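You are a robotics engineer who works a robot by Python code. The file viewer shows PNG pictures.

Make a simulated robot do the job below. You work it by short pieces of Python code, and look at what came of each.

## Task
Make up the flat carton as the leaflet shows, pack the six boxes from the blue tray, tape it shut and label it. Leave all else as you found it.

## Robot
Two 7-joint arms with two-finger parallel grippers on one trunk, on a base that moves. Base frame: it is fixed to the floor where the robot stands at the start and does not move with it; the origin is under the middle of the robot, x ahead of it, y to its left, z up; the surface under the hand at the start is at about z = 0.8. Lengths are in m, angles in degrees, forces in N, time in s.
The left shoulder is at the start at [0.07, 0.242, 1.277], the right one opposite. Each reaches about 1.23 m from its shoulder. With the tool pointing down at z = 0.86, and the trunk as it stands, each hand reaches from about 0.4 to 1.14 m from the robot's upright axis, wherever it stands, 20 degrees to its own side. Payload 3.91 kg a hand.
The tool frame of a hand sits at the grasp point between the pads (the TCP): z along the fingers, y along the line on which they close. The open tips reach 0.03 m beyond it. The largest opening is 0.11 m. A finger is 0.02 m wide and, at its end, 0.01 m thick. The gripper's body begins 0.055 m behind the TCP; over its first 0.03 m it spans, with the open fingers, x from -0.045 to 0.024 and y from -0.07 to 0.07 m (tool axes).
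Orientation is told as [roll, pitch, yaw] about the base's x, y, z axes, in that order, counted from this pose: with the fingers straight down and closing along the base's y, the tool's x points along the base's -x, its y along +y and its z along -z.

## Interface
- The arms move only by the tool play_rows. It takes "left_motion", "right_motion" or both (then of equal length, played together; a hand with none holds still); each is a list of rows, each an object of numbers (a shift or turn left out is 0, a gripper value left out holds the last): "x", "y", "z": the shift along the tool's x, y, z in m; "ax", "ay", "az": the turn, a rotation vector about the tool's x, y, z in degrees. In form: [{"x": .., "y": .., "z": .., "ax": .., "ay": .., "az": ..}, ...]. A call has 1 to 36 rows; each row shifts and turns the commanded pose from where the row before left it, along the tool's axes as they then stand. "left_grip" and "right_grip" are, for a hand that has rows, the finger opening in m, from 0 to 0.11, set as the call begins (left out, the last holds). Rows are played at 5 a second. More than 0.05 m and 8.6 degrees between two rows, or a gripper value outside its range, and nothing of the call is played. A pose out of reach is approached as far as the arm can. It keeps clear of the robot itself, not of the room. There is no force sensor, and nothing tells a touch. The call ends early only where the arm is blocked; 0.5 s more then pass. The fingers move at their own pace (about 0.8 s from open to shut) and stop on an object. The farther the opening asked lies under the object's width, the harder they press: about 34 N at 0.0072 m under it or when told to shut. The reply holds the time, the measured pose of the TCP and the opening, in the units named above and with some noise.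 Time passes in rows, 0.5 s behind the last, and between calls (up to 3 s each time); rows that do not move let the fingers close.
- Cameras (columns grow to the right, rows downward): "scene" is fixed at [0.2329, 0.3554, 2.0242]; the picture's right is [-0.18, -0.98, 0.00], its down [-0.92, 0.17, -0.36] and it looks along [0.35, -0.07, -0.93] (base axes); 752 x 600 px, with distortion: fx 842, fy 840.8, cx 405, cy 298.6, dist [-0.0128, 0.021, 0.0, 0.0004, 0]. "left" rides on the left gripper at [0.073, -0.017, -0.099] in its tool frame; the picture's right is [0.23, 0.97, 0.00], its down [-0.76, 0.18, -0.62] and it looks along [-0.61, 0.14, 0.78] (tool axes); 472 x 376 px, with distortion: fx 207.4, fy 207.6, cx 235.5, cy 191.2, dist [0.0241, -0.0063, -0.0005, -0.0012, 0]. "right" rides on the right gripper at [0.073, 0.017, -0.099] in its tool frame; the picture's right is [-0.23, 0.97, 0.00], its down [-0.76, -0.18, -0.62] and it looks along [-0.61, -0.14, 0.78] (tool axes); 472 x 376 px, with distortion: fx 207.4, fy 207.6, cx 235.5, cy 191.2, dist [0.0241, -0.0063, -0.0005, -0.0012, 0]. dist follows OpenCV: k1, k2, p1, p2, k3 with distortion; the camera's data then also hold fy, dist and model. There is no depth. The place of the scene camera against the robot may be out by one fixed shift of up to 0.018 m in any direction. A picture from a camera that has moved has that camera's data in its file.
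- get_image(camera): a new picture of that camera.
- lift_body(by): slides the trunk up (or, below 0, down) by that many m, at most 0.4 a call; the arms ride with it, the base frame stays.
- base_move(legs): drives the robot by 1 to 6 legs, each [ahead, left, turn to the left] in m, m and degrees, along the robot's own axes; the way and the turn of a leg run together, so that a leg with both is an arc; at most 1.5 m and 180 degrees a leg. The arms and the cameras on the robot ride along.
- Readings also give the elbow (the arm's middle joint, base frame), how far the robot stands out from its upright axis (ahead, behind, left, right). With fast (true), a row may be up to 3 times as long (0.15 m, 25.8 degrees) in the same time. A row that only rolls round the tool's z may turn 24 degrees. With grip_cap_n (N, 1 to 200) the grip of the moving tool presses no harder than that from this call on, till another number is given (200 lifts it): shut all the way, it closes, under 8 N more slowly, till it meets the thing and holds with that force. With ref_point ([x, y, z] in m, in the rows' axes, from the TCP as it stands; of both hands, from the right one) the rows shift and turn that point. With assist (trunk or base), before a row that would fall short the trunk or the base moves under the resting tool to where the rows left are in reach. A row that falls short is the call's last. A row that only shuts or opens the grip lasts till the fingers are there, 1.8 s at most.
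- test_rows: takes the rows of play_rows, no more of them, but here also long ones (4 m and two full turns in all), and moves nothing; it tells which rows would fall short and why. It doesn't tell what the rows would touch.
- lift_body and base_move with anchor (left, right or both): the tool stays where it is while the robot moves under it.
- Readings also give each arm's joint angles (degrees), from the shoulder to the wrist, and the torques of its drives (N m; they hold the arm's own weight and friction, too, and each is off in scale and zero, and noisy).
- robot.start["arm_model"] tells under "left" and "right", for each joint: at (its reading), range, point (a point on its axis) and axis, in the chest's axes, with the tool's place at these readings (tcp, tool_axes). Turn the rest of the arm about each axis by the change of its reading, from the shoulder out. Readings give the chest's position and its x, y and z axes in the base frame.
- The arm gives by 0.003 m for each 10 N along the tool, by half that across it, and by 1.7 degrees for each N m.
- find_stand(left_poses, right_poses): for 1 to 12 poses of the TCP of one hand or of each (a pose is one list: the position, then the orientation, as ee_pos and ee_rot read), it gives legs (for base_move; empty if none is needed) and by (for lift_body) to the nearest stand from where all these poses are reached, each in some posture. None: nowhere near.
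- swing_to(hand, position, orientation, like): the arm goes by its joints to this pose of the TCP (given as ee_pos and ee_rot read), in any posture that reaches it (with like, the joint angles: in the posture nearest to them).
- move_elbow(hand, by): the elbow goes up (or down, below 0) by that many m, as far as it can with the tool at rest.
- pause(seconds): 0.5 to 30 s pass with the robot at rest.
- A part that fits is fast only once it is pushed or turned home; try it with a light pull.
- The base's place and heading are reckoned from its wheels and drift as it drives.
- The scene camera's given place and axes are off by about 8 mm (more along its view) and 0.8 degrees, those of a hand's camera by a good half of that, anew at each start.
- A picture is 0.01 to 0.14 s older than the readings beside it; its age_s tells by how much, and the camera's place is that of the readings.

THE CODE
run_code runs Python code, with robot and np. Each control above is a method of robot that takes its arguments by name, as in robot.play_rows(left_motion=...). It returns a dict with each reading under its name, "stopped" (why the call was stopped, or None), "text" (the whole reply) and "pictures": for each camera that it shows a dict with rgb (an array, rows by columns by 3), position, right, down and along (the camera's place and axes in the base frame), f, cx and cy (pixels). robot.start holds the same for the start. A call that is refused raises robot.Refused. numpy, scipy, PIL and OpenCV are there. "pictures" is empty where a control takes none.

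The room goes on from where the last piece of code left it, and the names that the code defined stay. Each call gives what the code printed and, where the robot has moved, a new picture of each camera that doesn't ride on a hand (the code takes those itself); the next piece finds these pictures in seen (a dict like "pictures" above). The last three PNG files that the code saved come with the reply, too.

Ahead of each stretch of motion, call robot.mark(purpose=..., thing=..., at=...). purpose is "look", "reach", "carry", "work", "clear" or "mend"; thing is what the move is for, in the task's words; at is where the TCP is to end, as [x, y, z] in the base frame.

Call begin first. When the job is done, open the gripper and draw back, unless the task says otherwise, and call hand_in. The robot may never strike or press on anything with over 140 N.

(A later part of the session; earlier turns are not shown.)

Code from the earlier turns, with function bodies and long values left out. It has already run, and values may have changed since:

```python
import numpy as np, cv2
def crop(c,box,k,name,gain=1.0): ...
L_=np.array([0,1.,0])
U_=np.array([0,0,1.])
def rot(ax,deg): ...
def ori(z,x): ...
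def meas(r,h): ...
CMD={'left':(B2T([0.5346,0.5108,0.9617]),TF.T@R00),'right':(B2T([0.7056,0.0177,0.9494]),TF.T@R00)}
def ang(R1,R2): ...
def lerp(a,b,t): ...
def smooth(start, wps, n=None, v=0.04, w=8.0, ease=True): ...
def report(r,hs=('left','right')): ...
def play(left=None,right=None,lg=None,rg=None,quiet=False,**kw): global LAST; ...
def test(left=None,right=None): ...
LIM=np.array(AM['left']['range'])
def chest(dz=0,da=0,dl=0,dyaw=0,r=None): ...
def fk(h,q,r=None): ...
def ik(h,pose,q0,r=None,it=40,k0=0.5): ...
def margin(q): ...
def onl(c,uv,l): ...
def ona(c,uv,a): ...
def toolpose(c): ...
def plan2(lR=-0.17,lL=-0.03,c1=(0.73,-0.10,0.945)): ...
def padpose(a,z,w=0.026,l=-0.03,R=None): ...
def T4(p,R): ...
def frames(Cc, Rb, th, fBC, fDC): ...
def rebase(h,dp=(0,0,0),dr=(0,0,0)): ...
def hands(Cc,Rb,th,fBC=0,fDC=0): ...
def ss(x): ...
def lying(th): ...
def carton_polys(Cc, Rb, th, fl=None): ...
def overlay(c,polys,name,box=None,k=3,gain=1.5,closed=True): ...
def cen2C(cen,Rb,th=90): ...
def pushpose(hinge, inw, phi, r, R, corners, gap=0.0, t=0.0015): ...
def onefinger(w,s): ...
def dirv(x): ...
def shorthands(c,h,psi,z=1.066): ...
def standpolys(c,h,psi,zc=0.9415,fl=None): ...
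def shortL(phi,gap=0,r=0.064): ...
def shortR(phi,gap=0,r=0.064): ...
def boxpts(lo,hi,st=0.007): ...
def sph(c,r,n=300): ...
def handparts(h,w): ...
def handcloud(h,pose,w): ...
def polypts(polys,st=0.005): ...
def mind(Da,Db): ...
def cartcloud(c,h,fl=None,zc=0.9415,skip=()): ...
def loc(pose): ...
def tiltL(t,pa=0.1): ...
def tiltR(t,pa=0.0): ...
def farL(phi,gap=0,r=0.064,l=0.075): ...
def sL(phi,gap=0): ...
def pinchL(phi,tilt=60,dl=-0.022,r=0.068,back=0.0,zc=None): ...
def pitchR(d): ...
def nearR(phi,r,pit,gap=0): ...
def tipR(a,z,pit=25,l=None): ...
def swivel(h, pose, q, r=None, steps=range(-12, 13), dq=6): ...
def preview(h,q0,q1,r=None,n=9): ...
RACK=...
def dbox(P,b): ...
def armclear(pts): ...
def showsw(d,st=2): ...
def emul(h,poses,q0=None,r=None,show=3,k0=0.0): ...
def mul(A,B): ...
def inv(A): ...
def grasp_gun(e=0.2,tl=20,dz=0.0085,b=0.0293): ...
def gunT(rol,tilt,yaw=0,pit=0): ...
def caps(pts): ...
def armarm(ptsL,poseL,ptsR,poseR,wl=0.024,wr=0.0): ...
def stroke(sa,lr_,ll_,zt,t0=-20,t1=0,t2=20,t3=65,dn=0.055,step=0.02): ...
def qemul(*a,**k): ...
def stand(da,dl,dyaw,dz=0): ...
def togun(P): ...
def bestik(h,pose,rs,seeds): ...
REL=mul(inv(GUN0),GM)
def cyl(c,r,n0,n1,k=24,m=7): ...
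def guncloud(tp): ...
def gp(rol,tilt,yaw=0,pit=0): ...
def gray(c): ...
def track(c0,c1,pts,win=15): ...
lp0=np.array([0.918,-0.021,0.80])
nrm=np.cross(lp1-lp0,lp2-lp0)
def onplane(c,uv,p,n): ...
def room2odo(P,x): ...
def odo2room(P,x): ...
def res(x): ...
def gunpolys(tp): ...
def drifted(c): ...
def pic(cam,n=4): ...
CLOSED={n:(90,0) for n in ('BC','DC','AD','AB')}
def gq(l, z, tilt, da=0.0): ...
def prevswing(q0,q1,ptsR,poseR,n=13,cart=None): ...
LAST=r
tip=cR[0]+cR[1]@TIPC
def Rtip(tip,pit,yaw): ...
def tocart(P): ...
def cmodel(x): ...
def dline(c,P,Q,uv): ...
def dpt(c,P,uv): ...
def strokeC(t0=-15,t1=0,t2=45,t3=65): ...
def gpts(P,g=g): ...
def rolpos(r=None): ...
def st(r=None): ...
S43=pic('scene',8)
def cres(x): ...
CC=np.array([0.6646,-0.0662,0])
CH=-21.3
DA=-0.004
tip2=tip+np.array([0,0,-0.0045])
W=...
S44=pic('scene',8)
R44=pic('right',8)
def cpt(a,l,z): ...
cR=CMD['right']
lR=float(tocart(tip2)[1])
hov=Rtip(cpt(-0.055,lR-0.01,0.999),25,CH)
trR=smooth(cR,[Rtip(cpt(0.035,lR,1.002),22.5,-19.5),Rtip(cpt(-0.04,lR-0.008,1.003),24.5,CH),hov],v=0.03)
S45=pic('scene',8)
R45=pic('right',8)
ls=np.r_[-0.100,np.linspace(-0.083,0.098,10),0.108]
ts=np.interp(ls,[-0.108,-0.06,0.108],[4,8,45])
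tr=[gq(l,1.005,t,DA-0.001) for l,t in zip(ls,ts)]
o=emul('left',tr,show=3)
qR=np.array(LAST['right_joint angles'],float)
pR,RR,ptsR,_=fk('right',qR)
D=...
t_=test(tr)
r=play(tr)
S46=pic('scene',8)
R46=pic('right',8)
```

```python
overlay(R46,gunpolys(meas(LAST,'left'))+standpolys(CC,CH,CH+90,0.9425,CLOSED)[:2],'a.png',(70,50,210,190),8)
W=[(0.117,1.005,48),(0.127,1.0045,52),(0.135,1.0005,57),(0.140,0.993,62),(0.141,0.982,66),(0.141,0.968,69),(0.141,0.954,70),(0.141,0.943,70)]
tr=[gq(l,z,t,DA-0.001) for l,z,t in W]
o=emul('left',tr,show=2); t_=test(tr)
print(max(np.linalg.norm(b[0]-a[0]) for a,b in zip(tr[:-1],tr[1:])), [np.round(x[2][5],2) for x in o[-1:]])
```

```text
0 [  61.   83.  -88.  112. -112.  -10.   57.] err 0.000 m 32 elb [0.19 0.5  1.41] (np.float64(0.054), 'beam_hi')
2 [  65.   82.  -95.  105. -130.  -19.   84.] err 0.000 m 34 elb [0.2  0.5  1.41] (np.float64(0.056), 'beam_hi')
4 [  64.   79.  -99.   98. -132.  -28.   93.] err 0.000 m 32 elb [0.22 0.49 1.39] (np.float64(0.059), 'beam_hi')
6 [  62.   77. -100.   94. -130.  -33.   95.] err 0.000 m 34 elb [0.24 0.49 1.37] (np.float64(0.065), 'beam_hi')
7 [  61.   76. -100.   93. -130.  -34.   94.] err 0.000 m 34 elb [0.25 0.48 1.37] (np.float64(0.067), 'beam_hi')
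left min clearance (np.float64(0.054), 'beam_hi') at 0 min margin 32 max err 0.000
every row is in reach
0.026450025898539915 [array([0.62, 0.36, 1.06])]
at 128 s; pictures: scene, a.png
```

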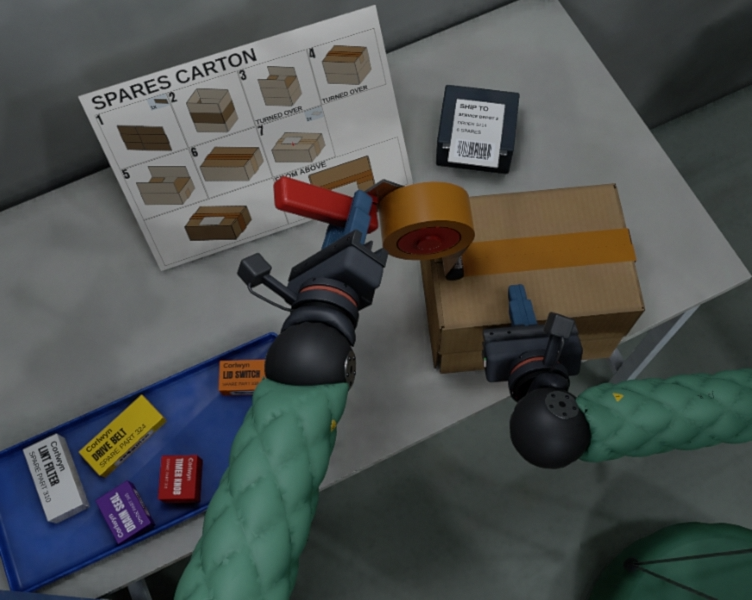

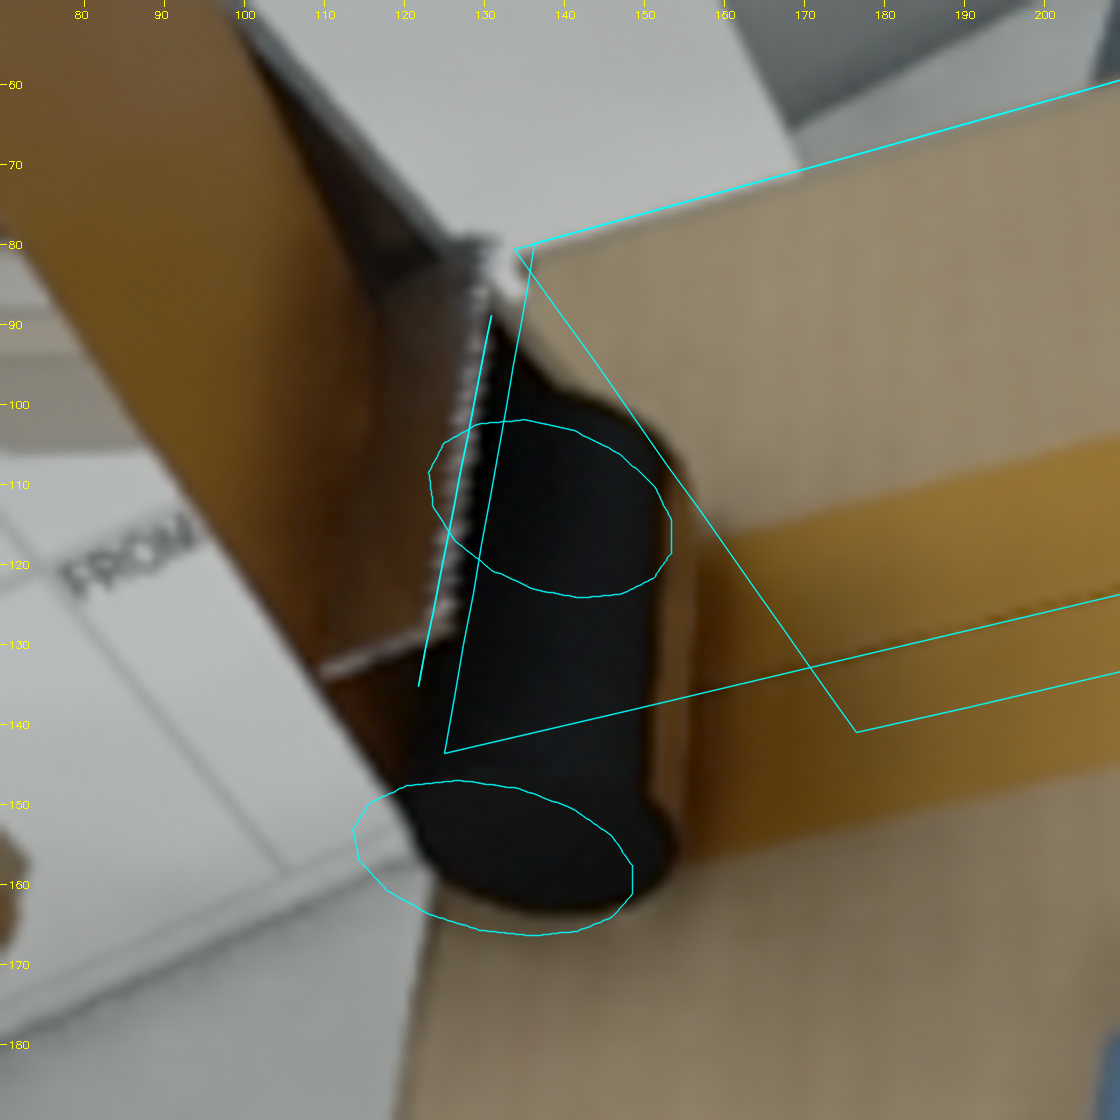

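```python
W=[(0.117,1.005,48),(0.127,1.0045,52),(0.1355,1.0005,57),(0.1405,0.993,62),(0.1415,0.982,66),(0.1415,0.968,69),(0.1415,0.954,70),(0.1415,0.943,70)]
tr=[gq(l,z,t,DA-0.001) for l,z,t in W]
r=play(tr,[Rtip(cpt(-0.055,lR-0.01,z),25,CH) for z in (0.986,0.985)]); st()
S47=pic('scene',8); R47=pic('right',8)
print(track(S46,S47,[[615,185],[644,310]],9))
crop(S47,(330,170,510,390),6,'a.png',1.5); crop(R47,(0,0,472,376),3,'b.png',1.3)
```

```text
left p [0.7638 0.2385 1.0391] err mm [ 0.2  3.2 -0.4] rot err [ 0.8 -0.3 -0.1] w 0.0218 q [63.5, 76.8, -102.6, 94.6, -128.1, -33.2, 91.3] tq [26.03, 17.41, 16.3, 4.28, 0.22, -2.41, 0.32] elb [0.24 0.48 1.38]
right p [ 0.5996 -0.0098  1.0143] err mm [-2.2  2.3  8. ] rot err [-0.1 -1.1 -0.4] w 0.0 q [24.0, -7.4, -71.3, 94.1, -47.2, -101.7, -103.6] tq [15.99, -15.83, 2.46, 9.88, 1.85, -0.28, 0.29] elb [ 0.29 -0.42  0.98]
t 130.1 stopped None chest [0.0775, -0.2445, 1.4564]
roller [-0.0023  0.146   0.9399] cmd [-0.005   0.1415  0.943 ]
[[614.9722  184.92671]
 [643.96545 310.04547]]
at 130 s; pictures: scene, a.png, b.png
```

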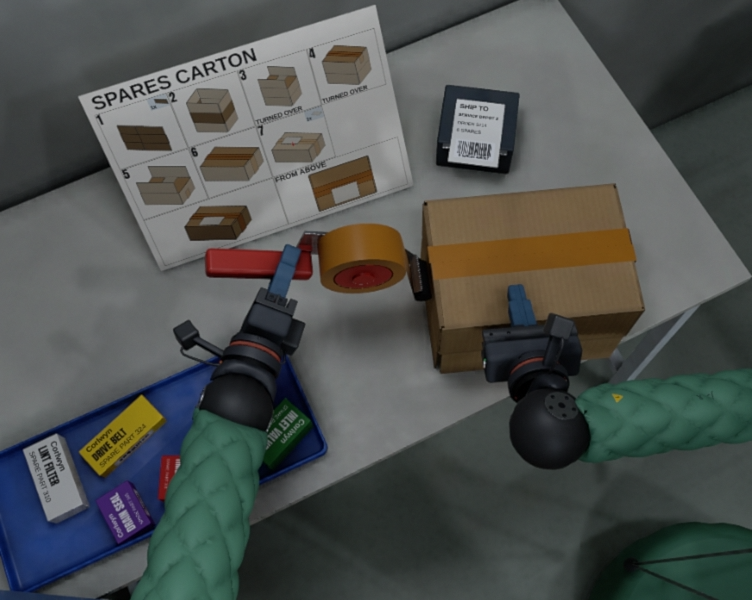

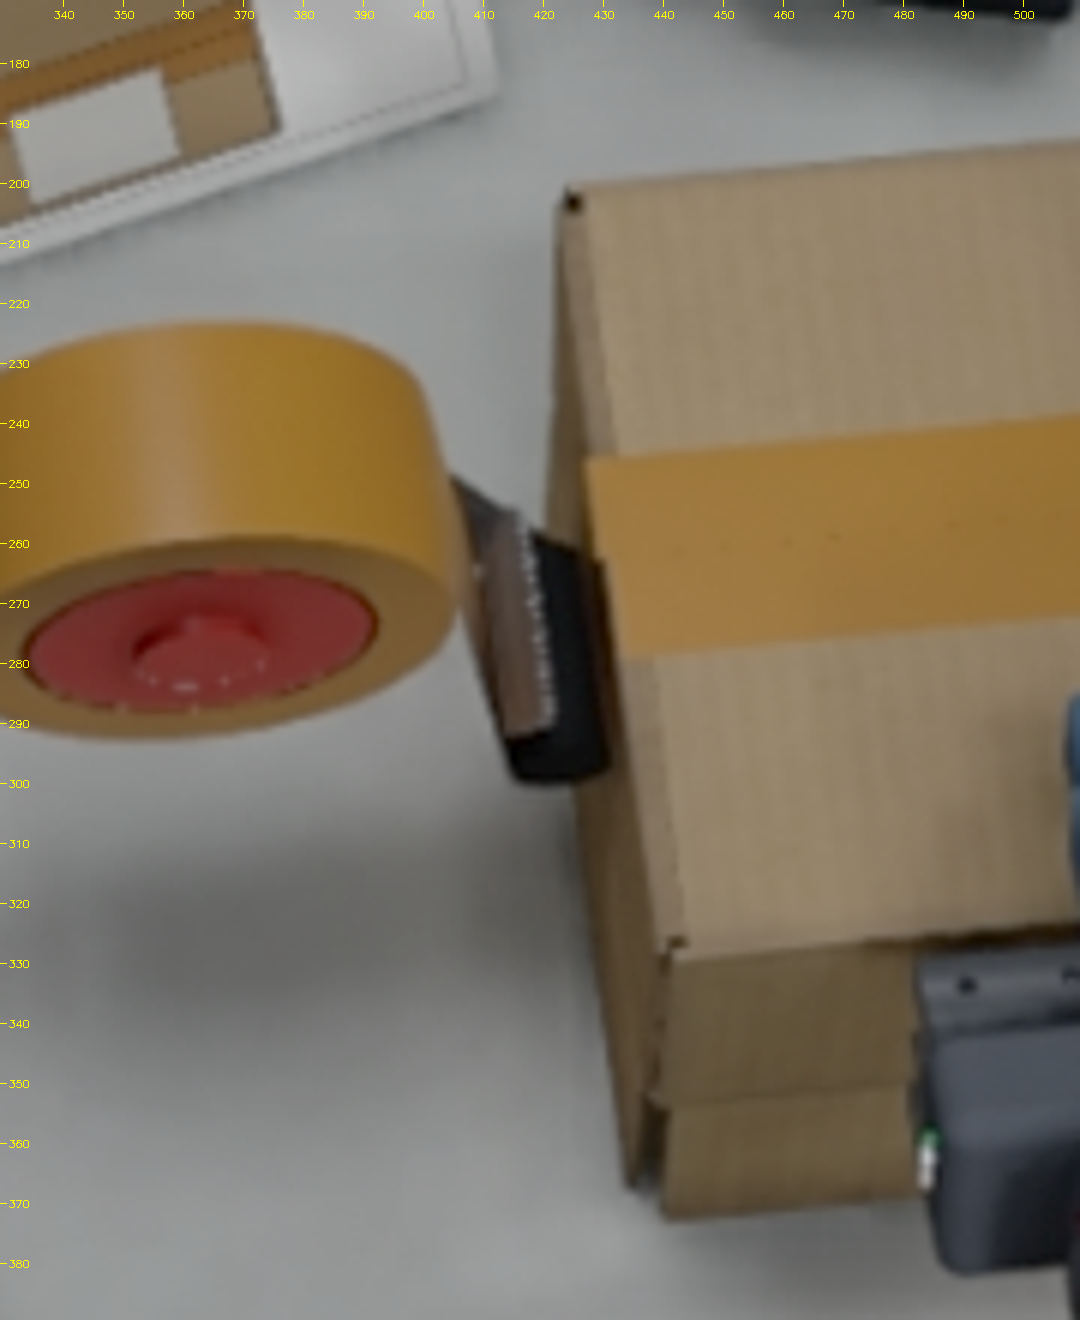

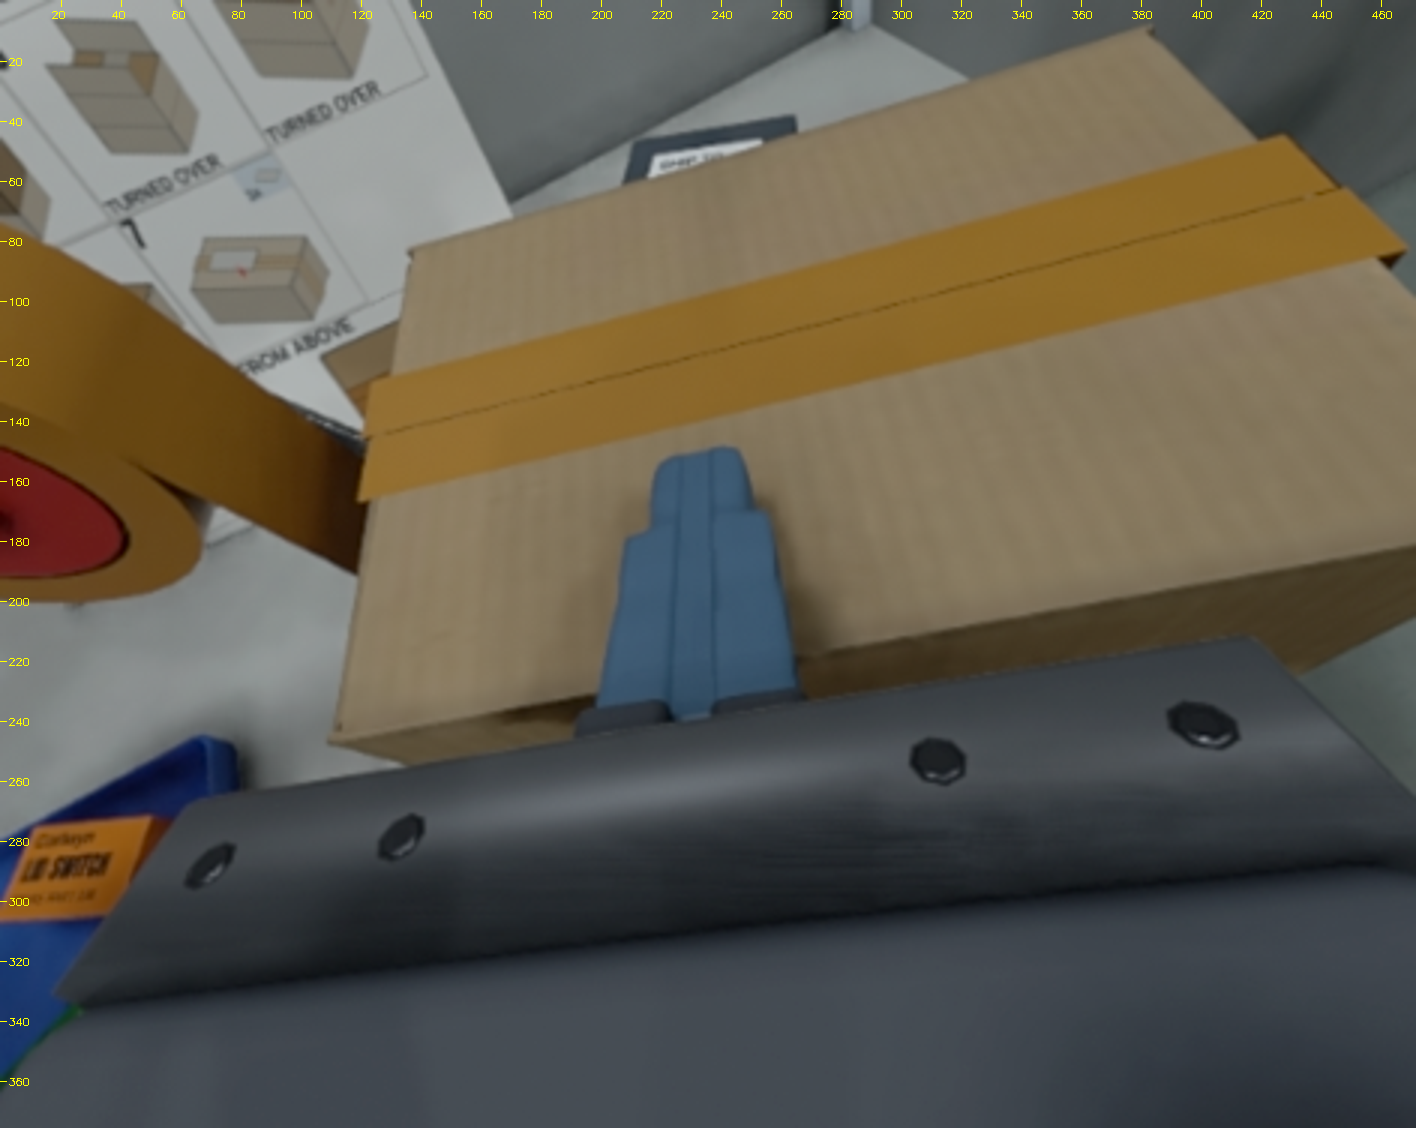

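```python
W=[(0.142,0.942,65),(0.142,0.942,58),(0.1425,0.942,51),(0.143,0.942,44),(0.143,0.942,38),(0.143,0.942,33)]
tr=[gq(l,z,t,DA-0.001) for l,z,t in W]
o=emul('left',tr,show=5); t_=test(tr)
cart=cartcloud(CC,CH,CLOSED,0.9435); print(mind(guncloud(tr[-1]),cart)[:6], mind(guncloud(tr[-1]),handcloud('right',meas(LAST,'right'),0))[0])
r=play(tr); st()
S48=pic('scene',8); R48=pic('right',8)
print(track(S46,S48,[[615,185],[644,310]],9))
crop(S48,(330,170,510,390),6,'a.png',1.5); crop(R48,(0,0,472,376),3,'b.png',1.3)
```

```text
0 [  64.   77. -102.   96. -128.  -30.   88.] err 0.000 m 36 elb [0.24 0.49 1.38] (np.float64(0.063), 'beam_hi')
5 [ 57.  82. -86. 114. -67. -10.  -4.] err 0.000 m 30 elb [0.2  0.5  1.39] (np.float64(0.053), 'beam_hi')
left min clearance (np.float64(0.053), 'beam_hi') at 4 min margin 30 max err 0.000
every row is in reach
[(1, 'roller', 'AB'), (2, 'blade', 'AB'), (16, 'roll', 'ADup'), (16, 'roll', 'BCup'), (17, 'plate', 'AB'), (18, 'roll', 'AB')] (71, 'roll', 'fing')
left p [0.7306 0.153  1.1253] err mm [0.4 3.3 0.6] rot err [-0.  -0.4 -0.1] w 0.0218 q [65.3, 82.5, -95.1, 115.1, -67.8, -11.3, -2.1] tq [20.66, 14.84, 17.03, 6.76, -0.21, -1.55, 0.35] elb [0.2  0.5  1.41]
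t 131.8 stopped None chest [0.0774, -0.245, 1.4559]
roller [-6.000e-04  1.466e-01  9.426e-01] cmd [-0.005  0.143  0.942]
[[614.95886 184.95784]
 [643.9552  310.0787 ]]
at 132 s; pictures: scene, a.png, b.png
```

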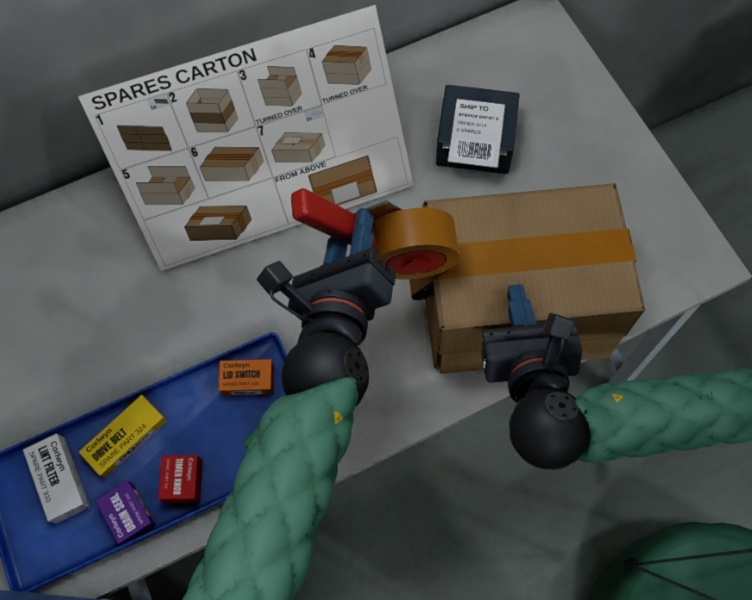

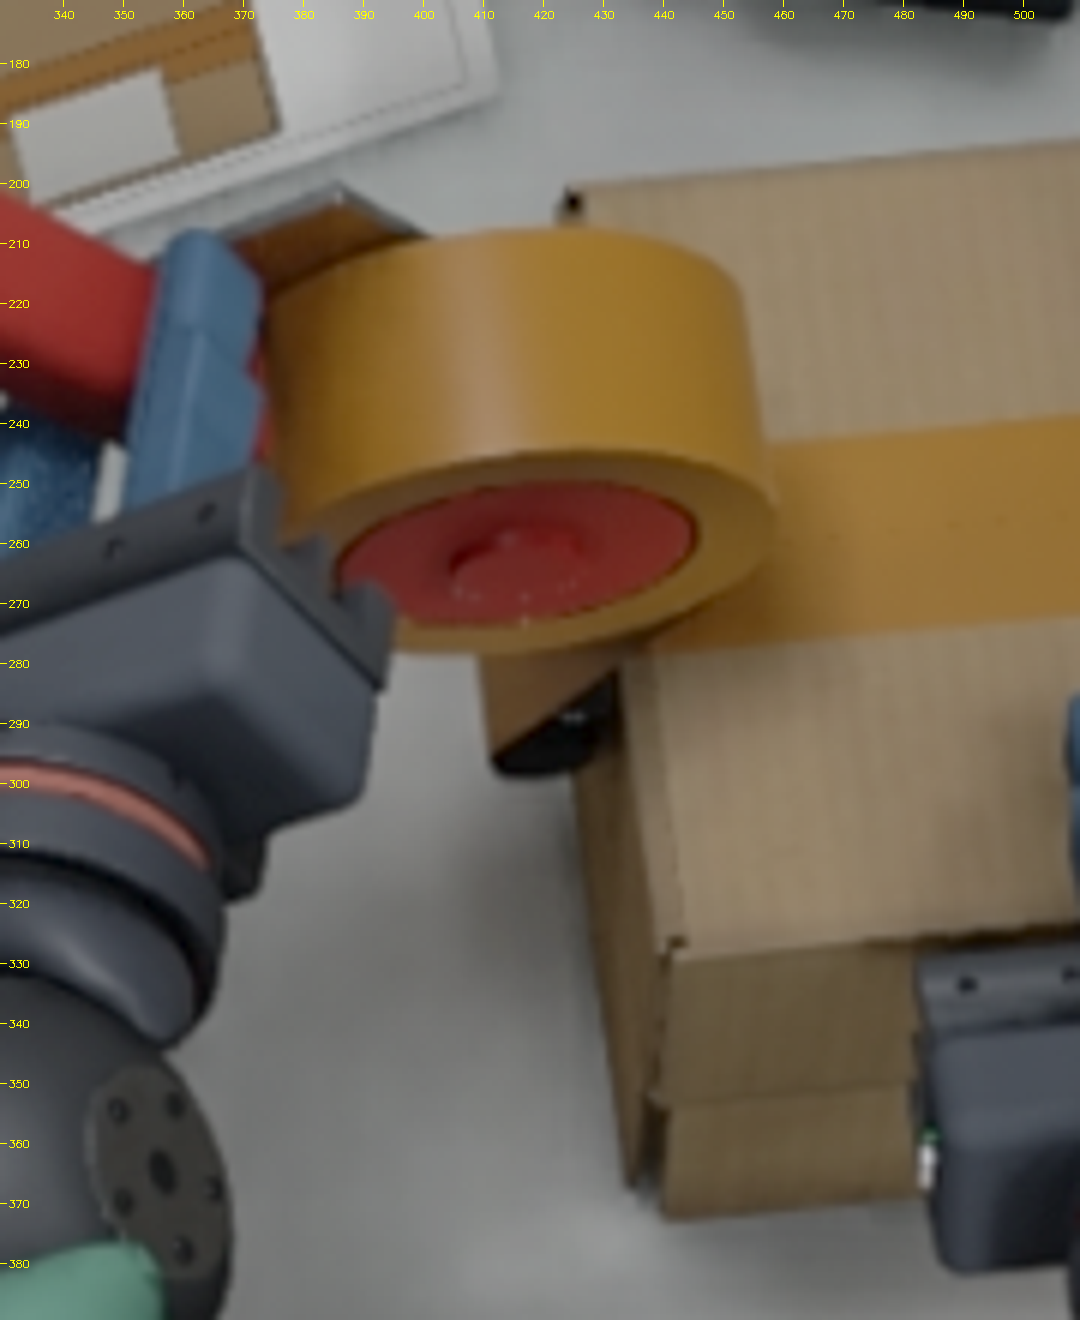

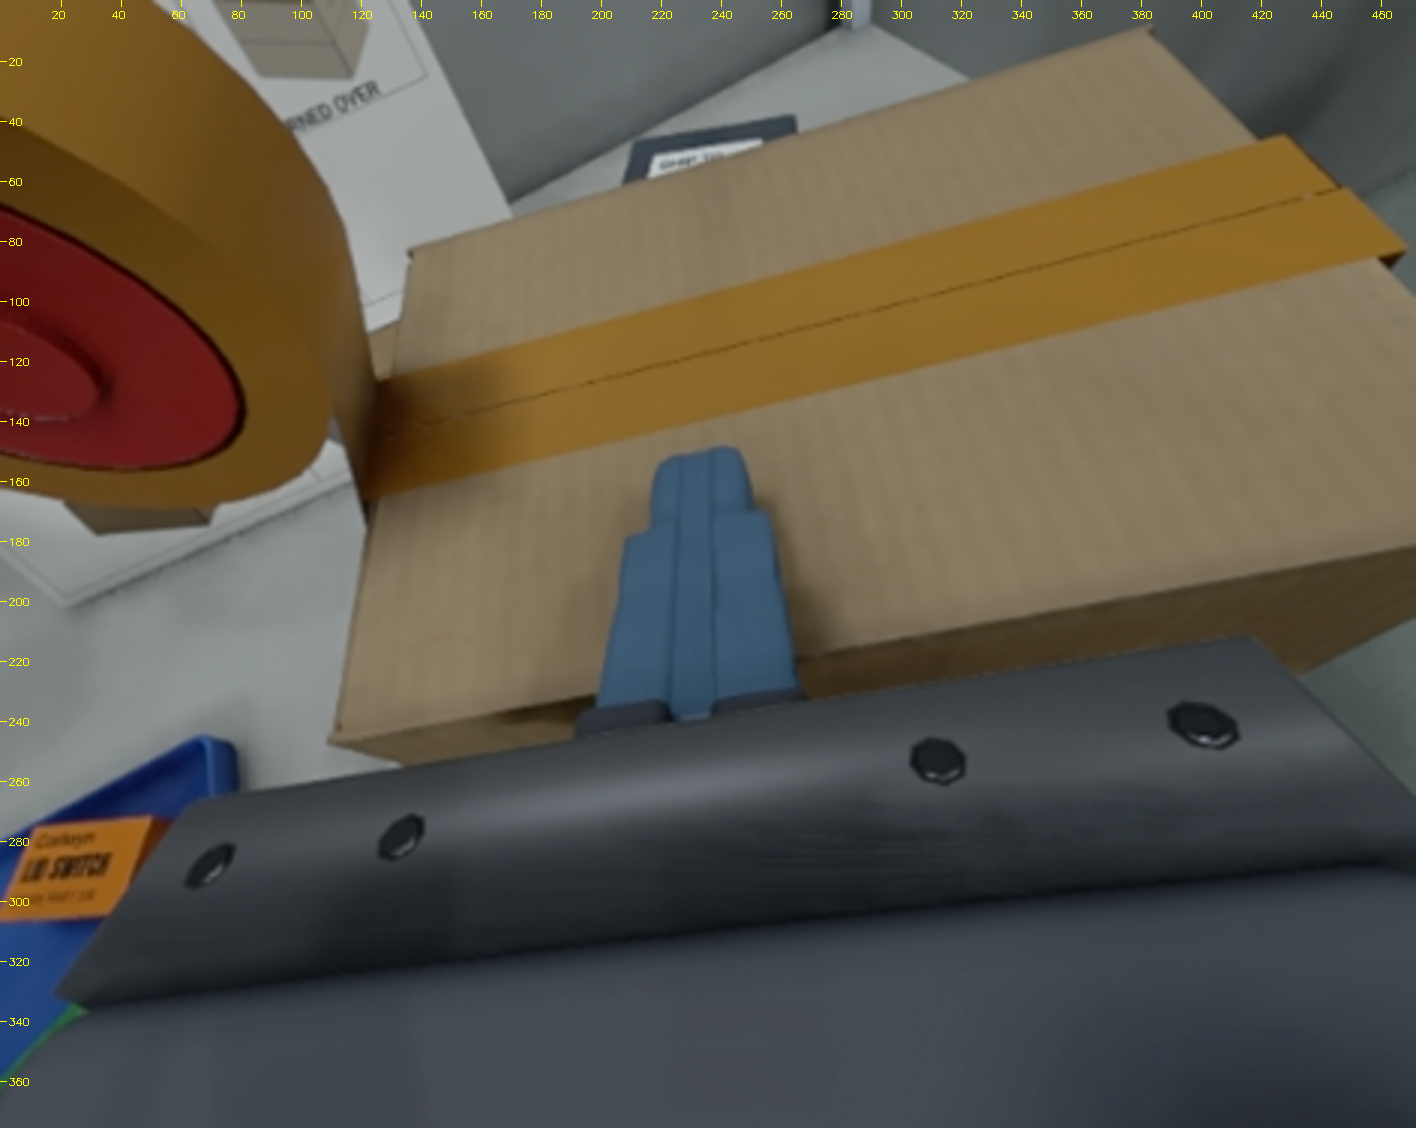

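```python
W=[(0.147,0.940,30),(0.155,0.938,32),(0.163,0.938,39),(0.168,0.940,46)]
tr=[gq(l,z,t,DA-0.001) for l,z,t in W]
r=play(tr); st()
S49=pic('scene',8); R49=pic('right',8)
print(track(S46,S49,[[615,185],[644,310]],9))
crop(S49,(360,210,480,330),9,'a.png',1.6); crop(R49,(0,0,472,376),3,'b.png',1.3)
```

```text
left p [0.7518 0.2086 1.0993] err mm [-1.6 -0.7 -0.2] rot err [ 0.1 -0.1 -0. ] w 0.0218 q [64.6, 81.9, -96.6, 106.0, -120.0, -16.3, 62.1] tq [23.31, 18.57, 17.65, 4.26, -0.27, -2.37, 0.25] elb [0.21 0.5  1.4 ]
t 133.3 stopped None chest [0.0777, -0.244, 1.455]
roller [-0.0021  0.1671  0.9395] cmd [-0.005  0.168  0.94 ]
[[614.9915  184.94727]
 [643.97205 310.04376]]
at 133 s; pictures: scene, a.png, b.png
```

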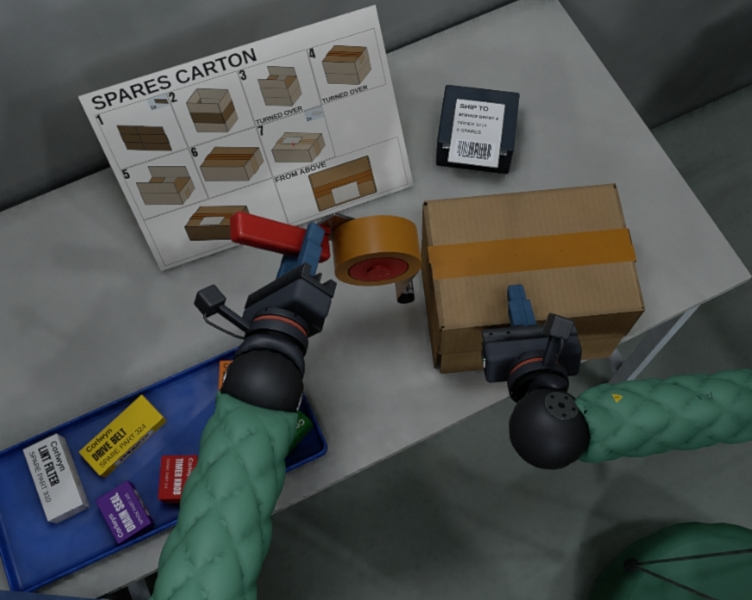

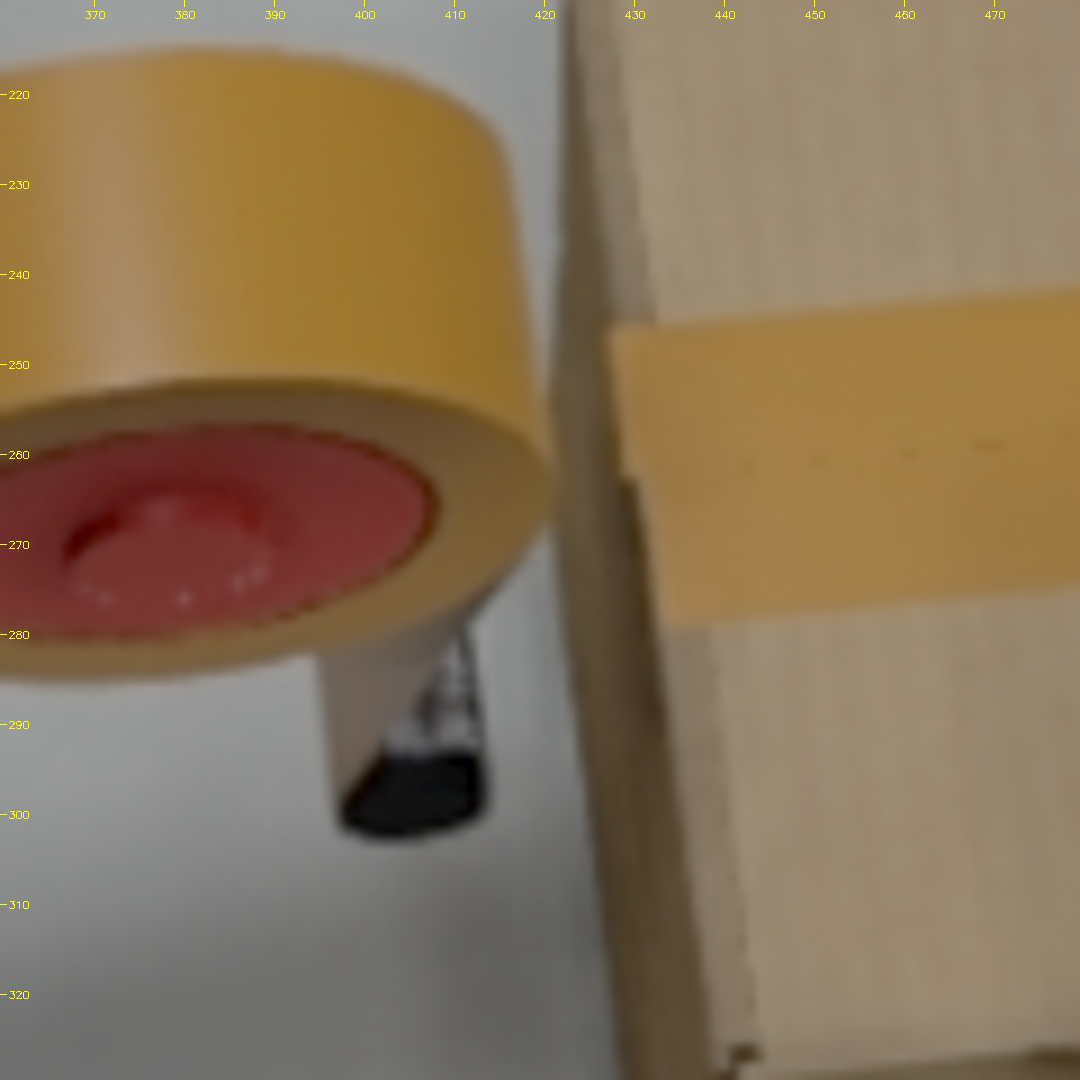

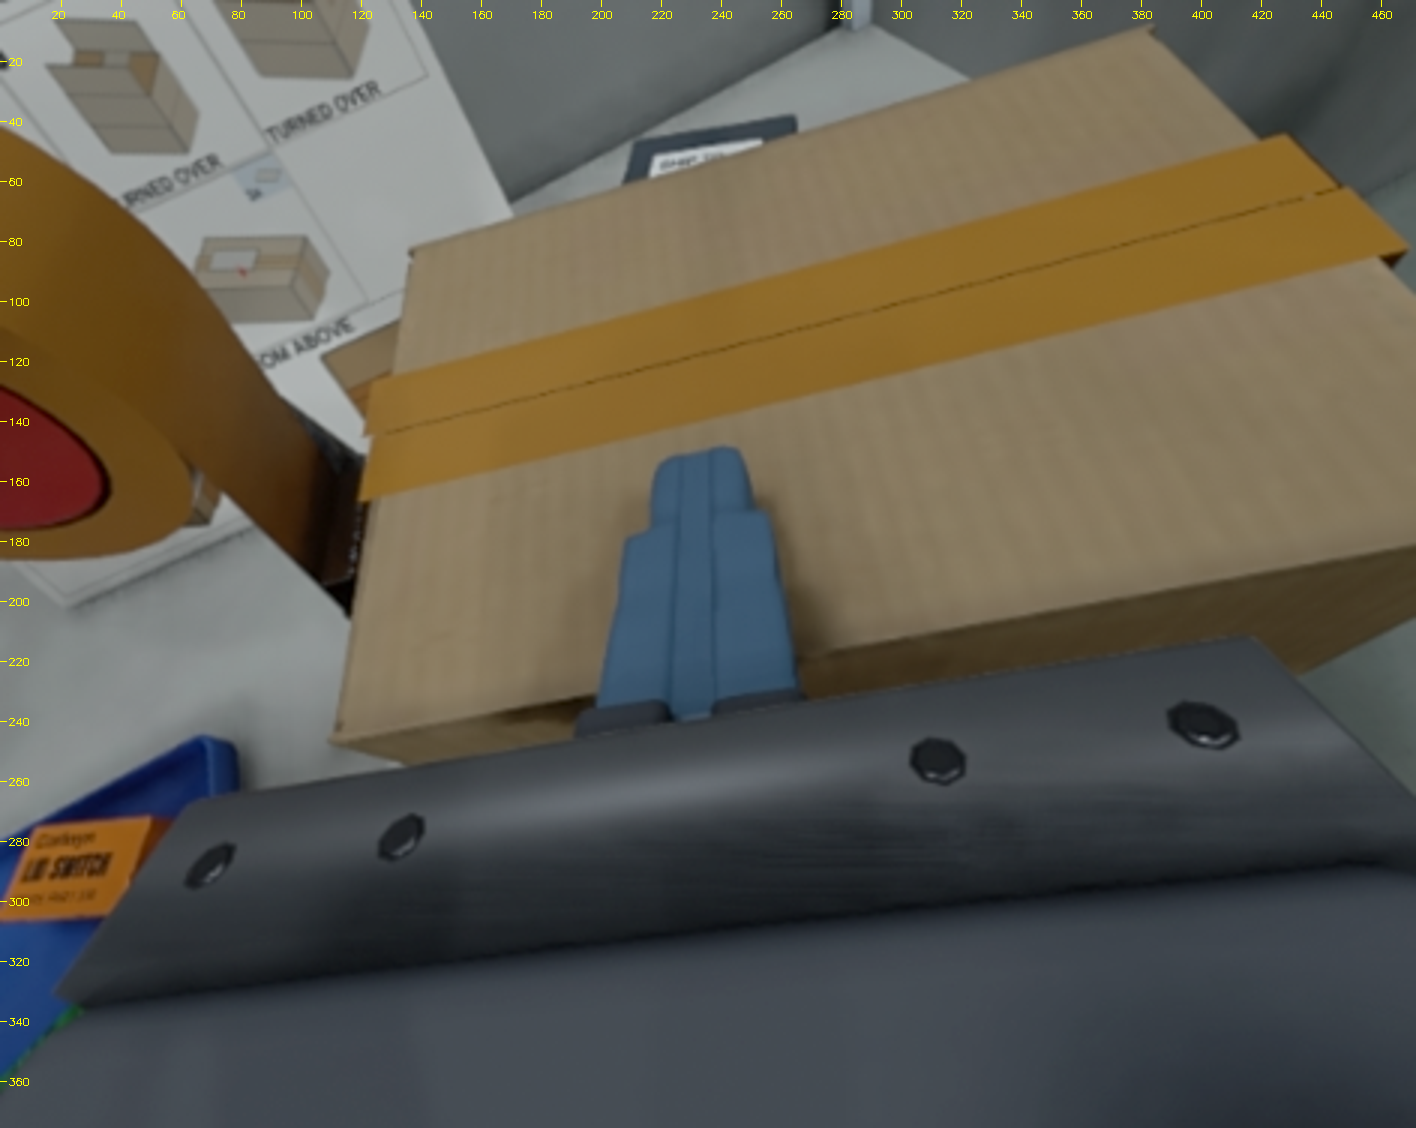

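```python
def gunflat(rol,angdeg):
    e=rot(U_,angdeg)@L_; return mul((np.array([rol[0],rol[1],0.827]),np.c_[np.cross(e,U_),e,U_]),REL)
GT=gunflat((0.828,0.262),5); print(GT[0])
cL=CMD['left']
def putpath(cL,GT):
    w1=(np.array([0.79,0.33,1.10]),lerp(cL,GT,0.35)[1]); w2=(GT[0]+np.array([-0.012,-0.01,0.11]),lerp(cL,GT,0.9)[1]); w3=(GT[0]+np.array([0,0,0.03]),GT[1])
    return smooth(cL,[w1,w2,w3,GT],v=0.045,w=8)
tr=putpath(cL,GT); print(len(tr), ang(cL[1],GT[1]))
for dz in (0,-0.15):
    q=np.array(LAST['left_joint angles'],float)
    for t in np.linspace(0,1,5)[1:]: q,e,_=ik('left',cL,q,chest(dz*t),it=7,k0=0)
    o=emul('left',tr,q,chest(dz),show=3)
for ps in tr[::2]:
    al=np.vstack(list(guncloud(ps).values())); 
    print('zmin %.3f'%al[:,2].min(),'tray %.3f'%dbox(al,RACK['tray']).min(),'leaf %.3f'%((al-lp0)@(nrm/np.linalg.norm(nrm))*np.sign(-nrm[0])).min(),mind(guncloud(ps),cart)[0])
```

```text
[0.84138301 0.46174957 0.8393    ]
16 109.35695220912072
0 [  67.   81.  -99.  104. -124.  -14.   71.] err 0.000 m 40 elb [0.21 0.5  1.4 ] (np.float64(0.055), 'beam_hi')
3 [ 111.   78. -144.   99. -159.   -6.  131.] err 0.000 m 3 elb [0.24 0.5  1.47] (np.float64(0.089), 'beam_hi')
6 [  89.   86. -110.   96. -163.  -14.  171.] err 0.251 m 1 elb [0.17 0.51 1.44] (np.float64(0.06), 'beam_hi')
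9 [ 115.   99. -110.  115. -163.  -17.  171.] err 0.758 m 1 elb [0.07 0.52 1.42] (np.float64(0.046), 'beam_hi')
12 [ 169.   65. -146.   98. -163.  -13.  171.] err 1.300 m 1 elb [0.18 0.46 1.69] (np.float64(0.101), 'beam_top')
15 [  83.   99.  -97.  115. -163.  -20.  171.] err 0.779 m 1 elb [0.06 0.52 1.45] (np.float64(0.065), 'beam_hi')
left min clearance (np.float64(0.042), 'beam_hi') at 5 min margin 1 max err 1.338
0 [ 122.   86. -141.  111. -163.   -6.  125.] err 0.026 m 1 elb [0.17 0.51 1.31] (np.float64(0.039), 'beam_hi')
3 [ 112.   88. -124.  103. -163.  -12.  171.] err 0.202 m 1 elb [0.15 0.52 1.3 ] (np.float64(0.038), 'beam_hi')
6 [  81.   94.  -84.  102. -163.  -15.  171.] err 0.370 m 1 elb [0.11 0.52 1.31] (np.float64(0.032), 'beam_hi')
9 [  44.   89.  -55.   96. -163.   -7.  171.] err 0.331 m 1 elb [0.15 0.52 1.29] (np.float64(0.038), 'beam_hi')
12 [ 169.   74. -146.  102. -163.   -9.  171.] err 1.088 m 1 elb [0.17 0.49 1.46] (np.float64(0.093), 'beam_hi')
15 [ 169.   93. -146.  128. -163.  -21.  171.] err 1.203 m 1 elb [0.13 0.52 1.29] (np.float64(0.038), 'beam_hi')
left min clearance (np.float64(0.032), 'beam_hi') at 6 min margin 1 max err 1.255
zmin 0.931 tray 0.178 leaf 0.226 (33, 'roller', 'AB')
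zmin 0.944 tray 0.166 leaf 0.240 (62, 'roller', 'AB')
zmin 0.961 tray 0.150 leaf 0.250 (93, 'roller', 'AB')
zmin 0.950 tray 0.128 leaf 0.220 (115, 'roller', 'AB')
zmin 0.933 tray 0.101 leaf 0.177 (138, 'roller', 'AB')
zmin 0.916 tray 0.074 leaf 0.136 (167, 'roller', 'AB')
zmin 0.893 tray 0.045 leaf 0.093 (201, 'roller', 'AB')
zmin 0.820 tray 0.023 leaf 0.033 (222, 'roller', 'AB')
at 133 s; pictures: none, as the robot has not moved
```

```python
q=np.array(LAST['left_joint angles'],float)
sw=swivel('left',cL,q,steps=range(-45,46)); 
for k in sorted(sw):
    if k%3==0 and k<=0:
        o=qemul('left',tr,sw[k][0]); print(k,sw[k][0].round(0),sw[k][2][3].round(2),armclear(sw[k][2])[0],'| end',o[-1][0].round(0),'err %.3f'%max(x[1] for x in o),'m %.0f'%min(margin(x[0]) for x in o),min(armclear(x[2]) for x in o)[0])
```

```text
-45 [  17.   77.  -42.  104. -163.  -10.  100.] [0.17 0.5  1.33] 0.056 | end [  78.   97.  -95.  112. -163.  -20.  171.] err 1.334 m 1 0.042
-42 [  17.   77.  -42.  104. -163.  -10.  100.] [0.17 0.5  1.33] 0.056 | end [  78.   97.  -95.  112. -163.  -20.  171.] err 1.334 m 1 0.042
-39 [  17.   77.  -42.  104. -163.  -10.  100.] [0.17 0.5  1.33] 0.056 | end [  78.   97.  -95.  112. -163.  -20.  171.] err 1.334 m 1 0.042
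-36 [  17.   77.  -42.  104. -163.  -10.  100.] [0.17 0.5  1.33] 0.056 | end [  78.   97.  -95.  112. -163.  -20.  171.] err 1.334 m 1 0.042
-33 [  17.   77.  -42.  104. -163.  -10.  100.] [0.17 0.5  1.33] 0.056 | end [  78.   97.  -95.  112. -163.  -20.  171.] err 1.334 m 1 0.042
-30 [  17.   77.  -42.  104. -163.  -10.  100.] [0.17 0.5  1.33] 0.056 | end [  78.   97.  -95.  112. -163.  -20.  171.] err 1.334 m 1 0.042
-27 [  17.   77.  -42.  104. -163.  -10.  100.] [0.17 0.5  1.33] 0.056 | end [  78.   97.  -95.  112. -163.  -20.  171.] err 1.334 m 1 0.042
-24 [  17.   77.  -42.  104. -163.  -10.  100.] [0.17 0.5  1.33] 0.056 | end [  78.   97.  -95.  112. -163.  -20.  171.] err 1.334 m 1 0.042
-21 [  17.   77.  -42.  104. -163.  -10.  100.] [0.17 0.5  1.33] 0.056 | end [  78.   97.  -95.  112. -163.  -20.  171.] err 1.334 m 1 0.042
-18 [  17.   77.  -42.  104. -163.  -10.  100.] [0.17 0.5  1.33] 0.056 | end [  78.   97.  -95.  112. -163.  -20.  171.] err 1.334 m 1 0.042
-15 [  17.   77.  -42.  104. -163.  -10.  100.] [0.17 0.5  1.33] 0.056 | end [  78.   97.  -95.  112. -163.  -20.  171.] err 1.334 m 1 0.042
-12 [  17.   77.  -42.  104. -163.  -10.  100.] [0.17 0.5  1.33] 0.056 | end [  78.   97.  -95.  112. -163.  -20.  171.] err 1.334 m 1 0.042
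-9 [  20.   78.  -46.  104. -158.  -11.   95.] [0.18 0.5  1.33] 0.054 | end [  78.   97.  -95.  112. -163.  -20.  171.] err 1.334 m 1 0.042
-6 [  34.   80.  -62.  104. -141.  -12.   80.] [0.19 0.5  1.36] 0.052 | end [  78.   97.  -95.  112. -163.  -20.  171.] err 1.334 m 1 0.042
-3 [  49.   81.  -80.  104. -130.  -14.   71.] [0.2  0.5  1.38] 0.052 | end [  76.   97.  -94.  111. -163.  -20.  171.] err 1.334 m 1 0.042
0 [  65.   81.  -97.  104. -122.  -17.   65.] [0.21 0.5  1.4 ] 0.055 | end [  83.   99.  -97.  115. -163.  -20.  171.] err 1.338 m 1 0.042
at 133 s; pictures: none, as the robot has not moved
```

```python
def putpath(cL,GT,yaw,tl,pit):
    Rv=gp((0,0,0),tl,yaw,pit)[1]
    w1=(np.array([0.79,0.30,1.12]),Rv); w2=(GT[0]+np.array([-0.012,-0.01,0.11]),lerp(w1,GT,0.88)[1]); w3=(GT[0]+np.array([0,0,0.03]),GT[1])
    return smooth(cL,[w1,w2,w3,GT],v=0.045,w=8)
for yaw,tl,pit in ((5,46,0),(15,46,10),(10,35,10),(20,50,20),(25,46,0)):
    tr=putpath(cL,GT,yaw,tl,pit); o=qemul('left',tr,q)
    Q=np.array([x[0] for x in o]); 
    print((yaw,tl,pit),len(tr),'end',o[-1][0].round(0),o[-1][2][3].round(2),'err %.3f'%max(x[1] for x in o),'m %.0f'%min(margin(x[0]) for x in o),min(armclear(x[2]) for x in o)[0],'max step',np.abs(np.diff(np.vstack([q,Q]),axis=0)).max().round(0),'j6 min',np.abs(Q[:,5]).min().round(0))
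```

```text
(5, 46, 0) 18 end [  67.   45. -122.   24.  151.  -65. -120.] [0.46 0.32 1.28] err 0.000 m 7 0.052 max step 26.0 j6 min 15.0
(15, 46, 10) 18 end [  64.   46. -109.   24.  139.  -66. -118.] [0.45 0.32 1.27] err 0.000 m 22 0.052 max step 34.0 j6 min 12.0
(10, 35, 10) 18 end [  65.   45. -114.   24.  144.  -66. -119.] [0.46 0.32 1.27] err 0.000 m 20 0.052 max step 43.0 j6 min 9.0
(20, 50, 20) 18 end [  64.   46. -112.   24.  142.  -66. -118.] [0.45 0.32 1.27] err 0.000 m 22 0.052 max step 37.0 j6 min 10.0
(25, 46, 0) 20 end [  61.   46.  -97.   24.  128.  -68. -116.] [0.44 0.32 1.25] err 0.000 m 22 0.052 max step 30.0 j6 min 15.0
at 133 s; pictures: none, as the robot has not moved
```

```python
def turnposes(P,yaw,phi,sq=0.006):
    Q=rot(U_,yaw)@rot(L_,phi); d=0.133+0.03-sq
    return (P+Q@(L_*d),Q@ori(-L_,-U_)),(P-Q@(L_*d),Q@ori(L_,-U_))
def turntraj(P0,h0,P1,h1,sg,n=20,zl=0.985):
    out=[]
    for t in np.linspace(0,1,4)[:-1]: out.append((P0+np.array([0.01*t,0,(zl-0.02-P0[2])*t]),h0,0))
    Pa=np.array([P0[0]+0.01,P0[1],zl-0.02]); Pb=np.array([P1[0],P1[1],0.925])
    for t in np.linspace(0,1,n):
        P=Pa+(Pb-Pa)*t; P[2]=np.interp(t,[0,0.1,0.45,1],[zl-0.02,zl,zl-0.01,0.915]); out.append((P,h0+(h1-h0)*min(1,t*1.5),sg*180*t))
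    for t in (0.5,1): out.append((np.array([P1[0],P1[1],0.915+(P1[2]-0.915)*t]),h1,sg*180))
    return out
P0=np.array([CC[0],CC[1],0.925]); P1=np.array([0.685,-0.19,0.871])
def allsol(h,pose,rs,n=40,seed=0):
    rng=np.random.default_rng(seed); sols=[]
    for i in range(n):
        q0=rng.uniform(LIM[:,0]*0.8,LIM[:,1]*0.8); q0[:4]=[rng.uniform(0,100),rng.uniform(0,60),rng.uniform(-110,40),90]
        q,e,pts=ik(h,pose,q0,rs,it=30)
        if e<0.002 and margin(q)>3 and all(np.abs(q-s[0]).max()>20 for s in sols): sols.append((q,pts))
    return sols
import time; t0=time.time()
for dz in (0,-0.15):
    rs=chest(dz)
    for sg in (1,-1):
        T=turntraj(P0,CH,P1,-5,sg,n=14); ps=[turnposes(*x) for x in T]
        for i,h in enumerate(('left','right')):
            res=[]
            for q,pts in allsol(h,ps[0][i],rs,30):
                o=qemul(h,[p[i] for p in ps],q,rs); Q=np.array([x[0] for x in o])
                if max(x[1] for x in o)<0.003: res.append((round(min(margin(x[0]) for x in o)),min(armclear(x[2]) for x in o)[0],q.round(0),pts[3].round(2),Q[-1].round(0),o[-1][2][3].round(2)))
            res.sort(key=lambda x:-x[0])
            print(dz,sg,h)
            for x in res[:3]: print('   ',*x)
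print(time.time()-t0)
```

```text
0 1 left
    8 0.018 [  24.   35.  -24.   62.  127. -107. -103.] [0.31 0.27 1.06] [ 28.  44. -56.  73. 153. -71.  63.] [0.3  0.32 1.1 ]
0 1 right
    4 0.072 [  36.   36.  -82.  100. -153.  -16. -165.] [ 0.31 -0.81  1.09] [  76.   26. -143.   81. -123.  -62.   11.] [ 0.52 -0.74  1.31]
    1 0.072 [  8.  22. -42. 100. 112. -29. -89.] [ 0.14 -0.69  0.96] [ 35.  37. -72.  81. 163. -47.  57.] [ 0.31 -0.82  1.09]
0 -1 left
    23 0.018 [  63.   48. -111.   62.    1.   92.   46.] [0.44 0.34 1.27] [  36.   47.  -70.   73.  -16.   69. -123.] [0.34 0.34 1.14]
    19 0.018 [ 37.  47. -60.  62. -29.  96.  65.] [0.35 0.34 1.15] [  14.   31.  -23.   73.  -53.   83. -103.] [0.24 0.24 1.01]
    12 0.018 [ 27.  40. -35.  62. -44. 103.  73.] [0.32 0.3  1.09] [ 11.  20.  -5.  73. -70.  94. -97.] [0.22 0.15 0.96]
0 -1 right
    41 0.072 [ 32.  35. -76. 100.  12.  15.  27.] [ 0.29 -0.8   1.07] [  20.   30.  -47.   81.  -44.   55. -106.] [ 0.23 -0.76  1.01]
    41 0.072 [ 17.  30. -56. 100. -45.  20.  75.] [ 0.2  -0.75  1.  ] [ 11.  18. -24.  81. -67.  69. -96.] [ 0.18 -0.66  0.95]
    41 0.072 [ 26.  34. -69. 100. -10.  15.  47.] [ 0.26 -0.79  1.04] [  15.   25.  -35.   81.  -56.   61. -100.] [ 0.2  -0.72  0.98]
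-0.15 1 left
    7 0.018 [  23.   39.  -17.   78.  133. -103.  -87.] [0.29 0.3  0.93] [ 31.  54. -55.  90. 156. -64.  73.] [0.3  0.39 1.02]
-0.15 1 right
    1 0.072 [  40.   40.  -76.  114. -152.   -3. -160.] [ 0.32 -0.84  0.98] [  91.   30. -145.   97. -119.  -56.   11.] [ 0.52 -0.79  1.28]
    1 0.072 [ 25.  34. -57. 114.  99. -13. -59.] [ 0.25 -0.8   0.89] [ 42.  45. -73.  97. 163. -38.  67.] [ 0.32 -0.88  1.01]
    1 0.072 [ 33.  38. -67. 114. 119.  -6. -75.] [ 0.29 -0.82  0.94] [ 42.  45. -73.  97. 163. -38.  67.] [ 0.32 -0.88  1.01]
-0.15 -1 left
    28 0.018 [  70.   59. -103.   78.   -3.   87.   59.] [0.39 0.41 1.19] [  38.   56.  -66.   90.  -16.   62. -112.] [0.32 0.4  1.06]
    26 0.018 [ 45.  57. -65.  78. -20.  89.  72.] [0.34 0.4  1.09] [ 16.  42. -26.  90. -45.  73. -92.] [0.24 0.32 0.92]
    18 -0.004 [ 27.  47. -31.  78. -38.  97.  87.] [0.3  0.35 0.98] [ 11.  20.   1.  90. -70.  93. -79.] [0.22 0.16 0.81]
-0.15 -1 right
    28 0.072 [ 39.  40. -75. 114.  17.   3.  30.] [ 0.32 -0.84  0.97] [ 26.  38. -49.  97. -43.  46. -94.] [ 0.25 -0.83  0.92]
    28 0.072 [ 35.  39. -71. 114. -40.   4.  85.] [ 0.3  -0.83  0.95] [ 14.  25. -27.  97. -65.  60. -81.] [ 0.2  -0.73  0.83]
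    28 0.072 [ 37.  39. -73. 114.  -9.   3.  56.] [ 0.31 -0.84  0.96] [ 19.  32. -37.  97. -56.  53. -86.] [ 0.22 -0.78  0.87]
28.362215518951416
at 133 s; pictures: none, as the robot has not moved
```

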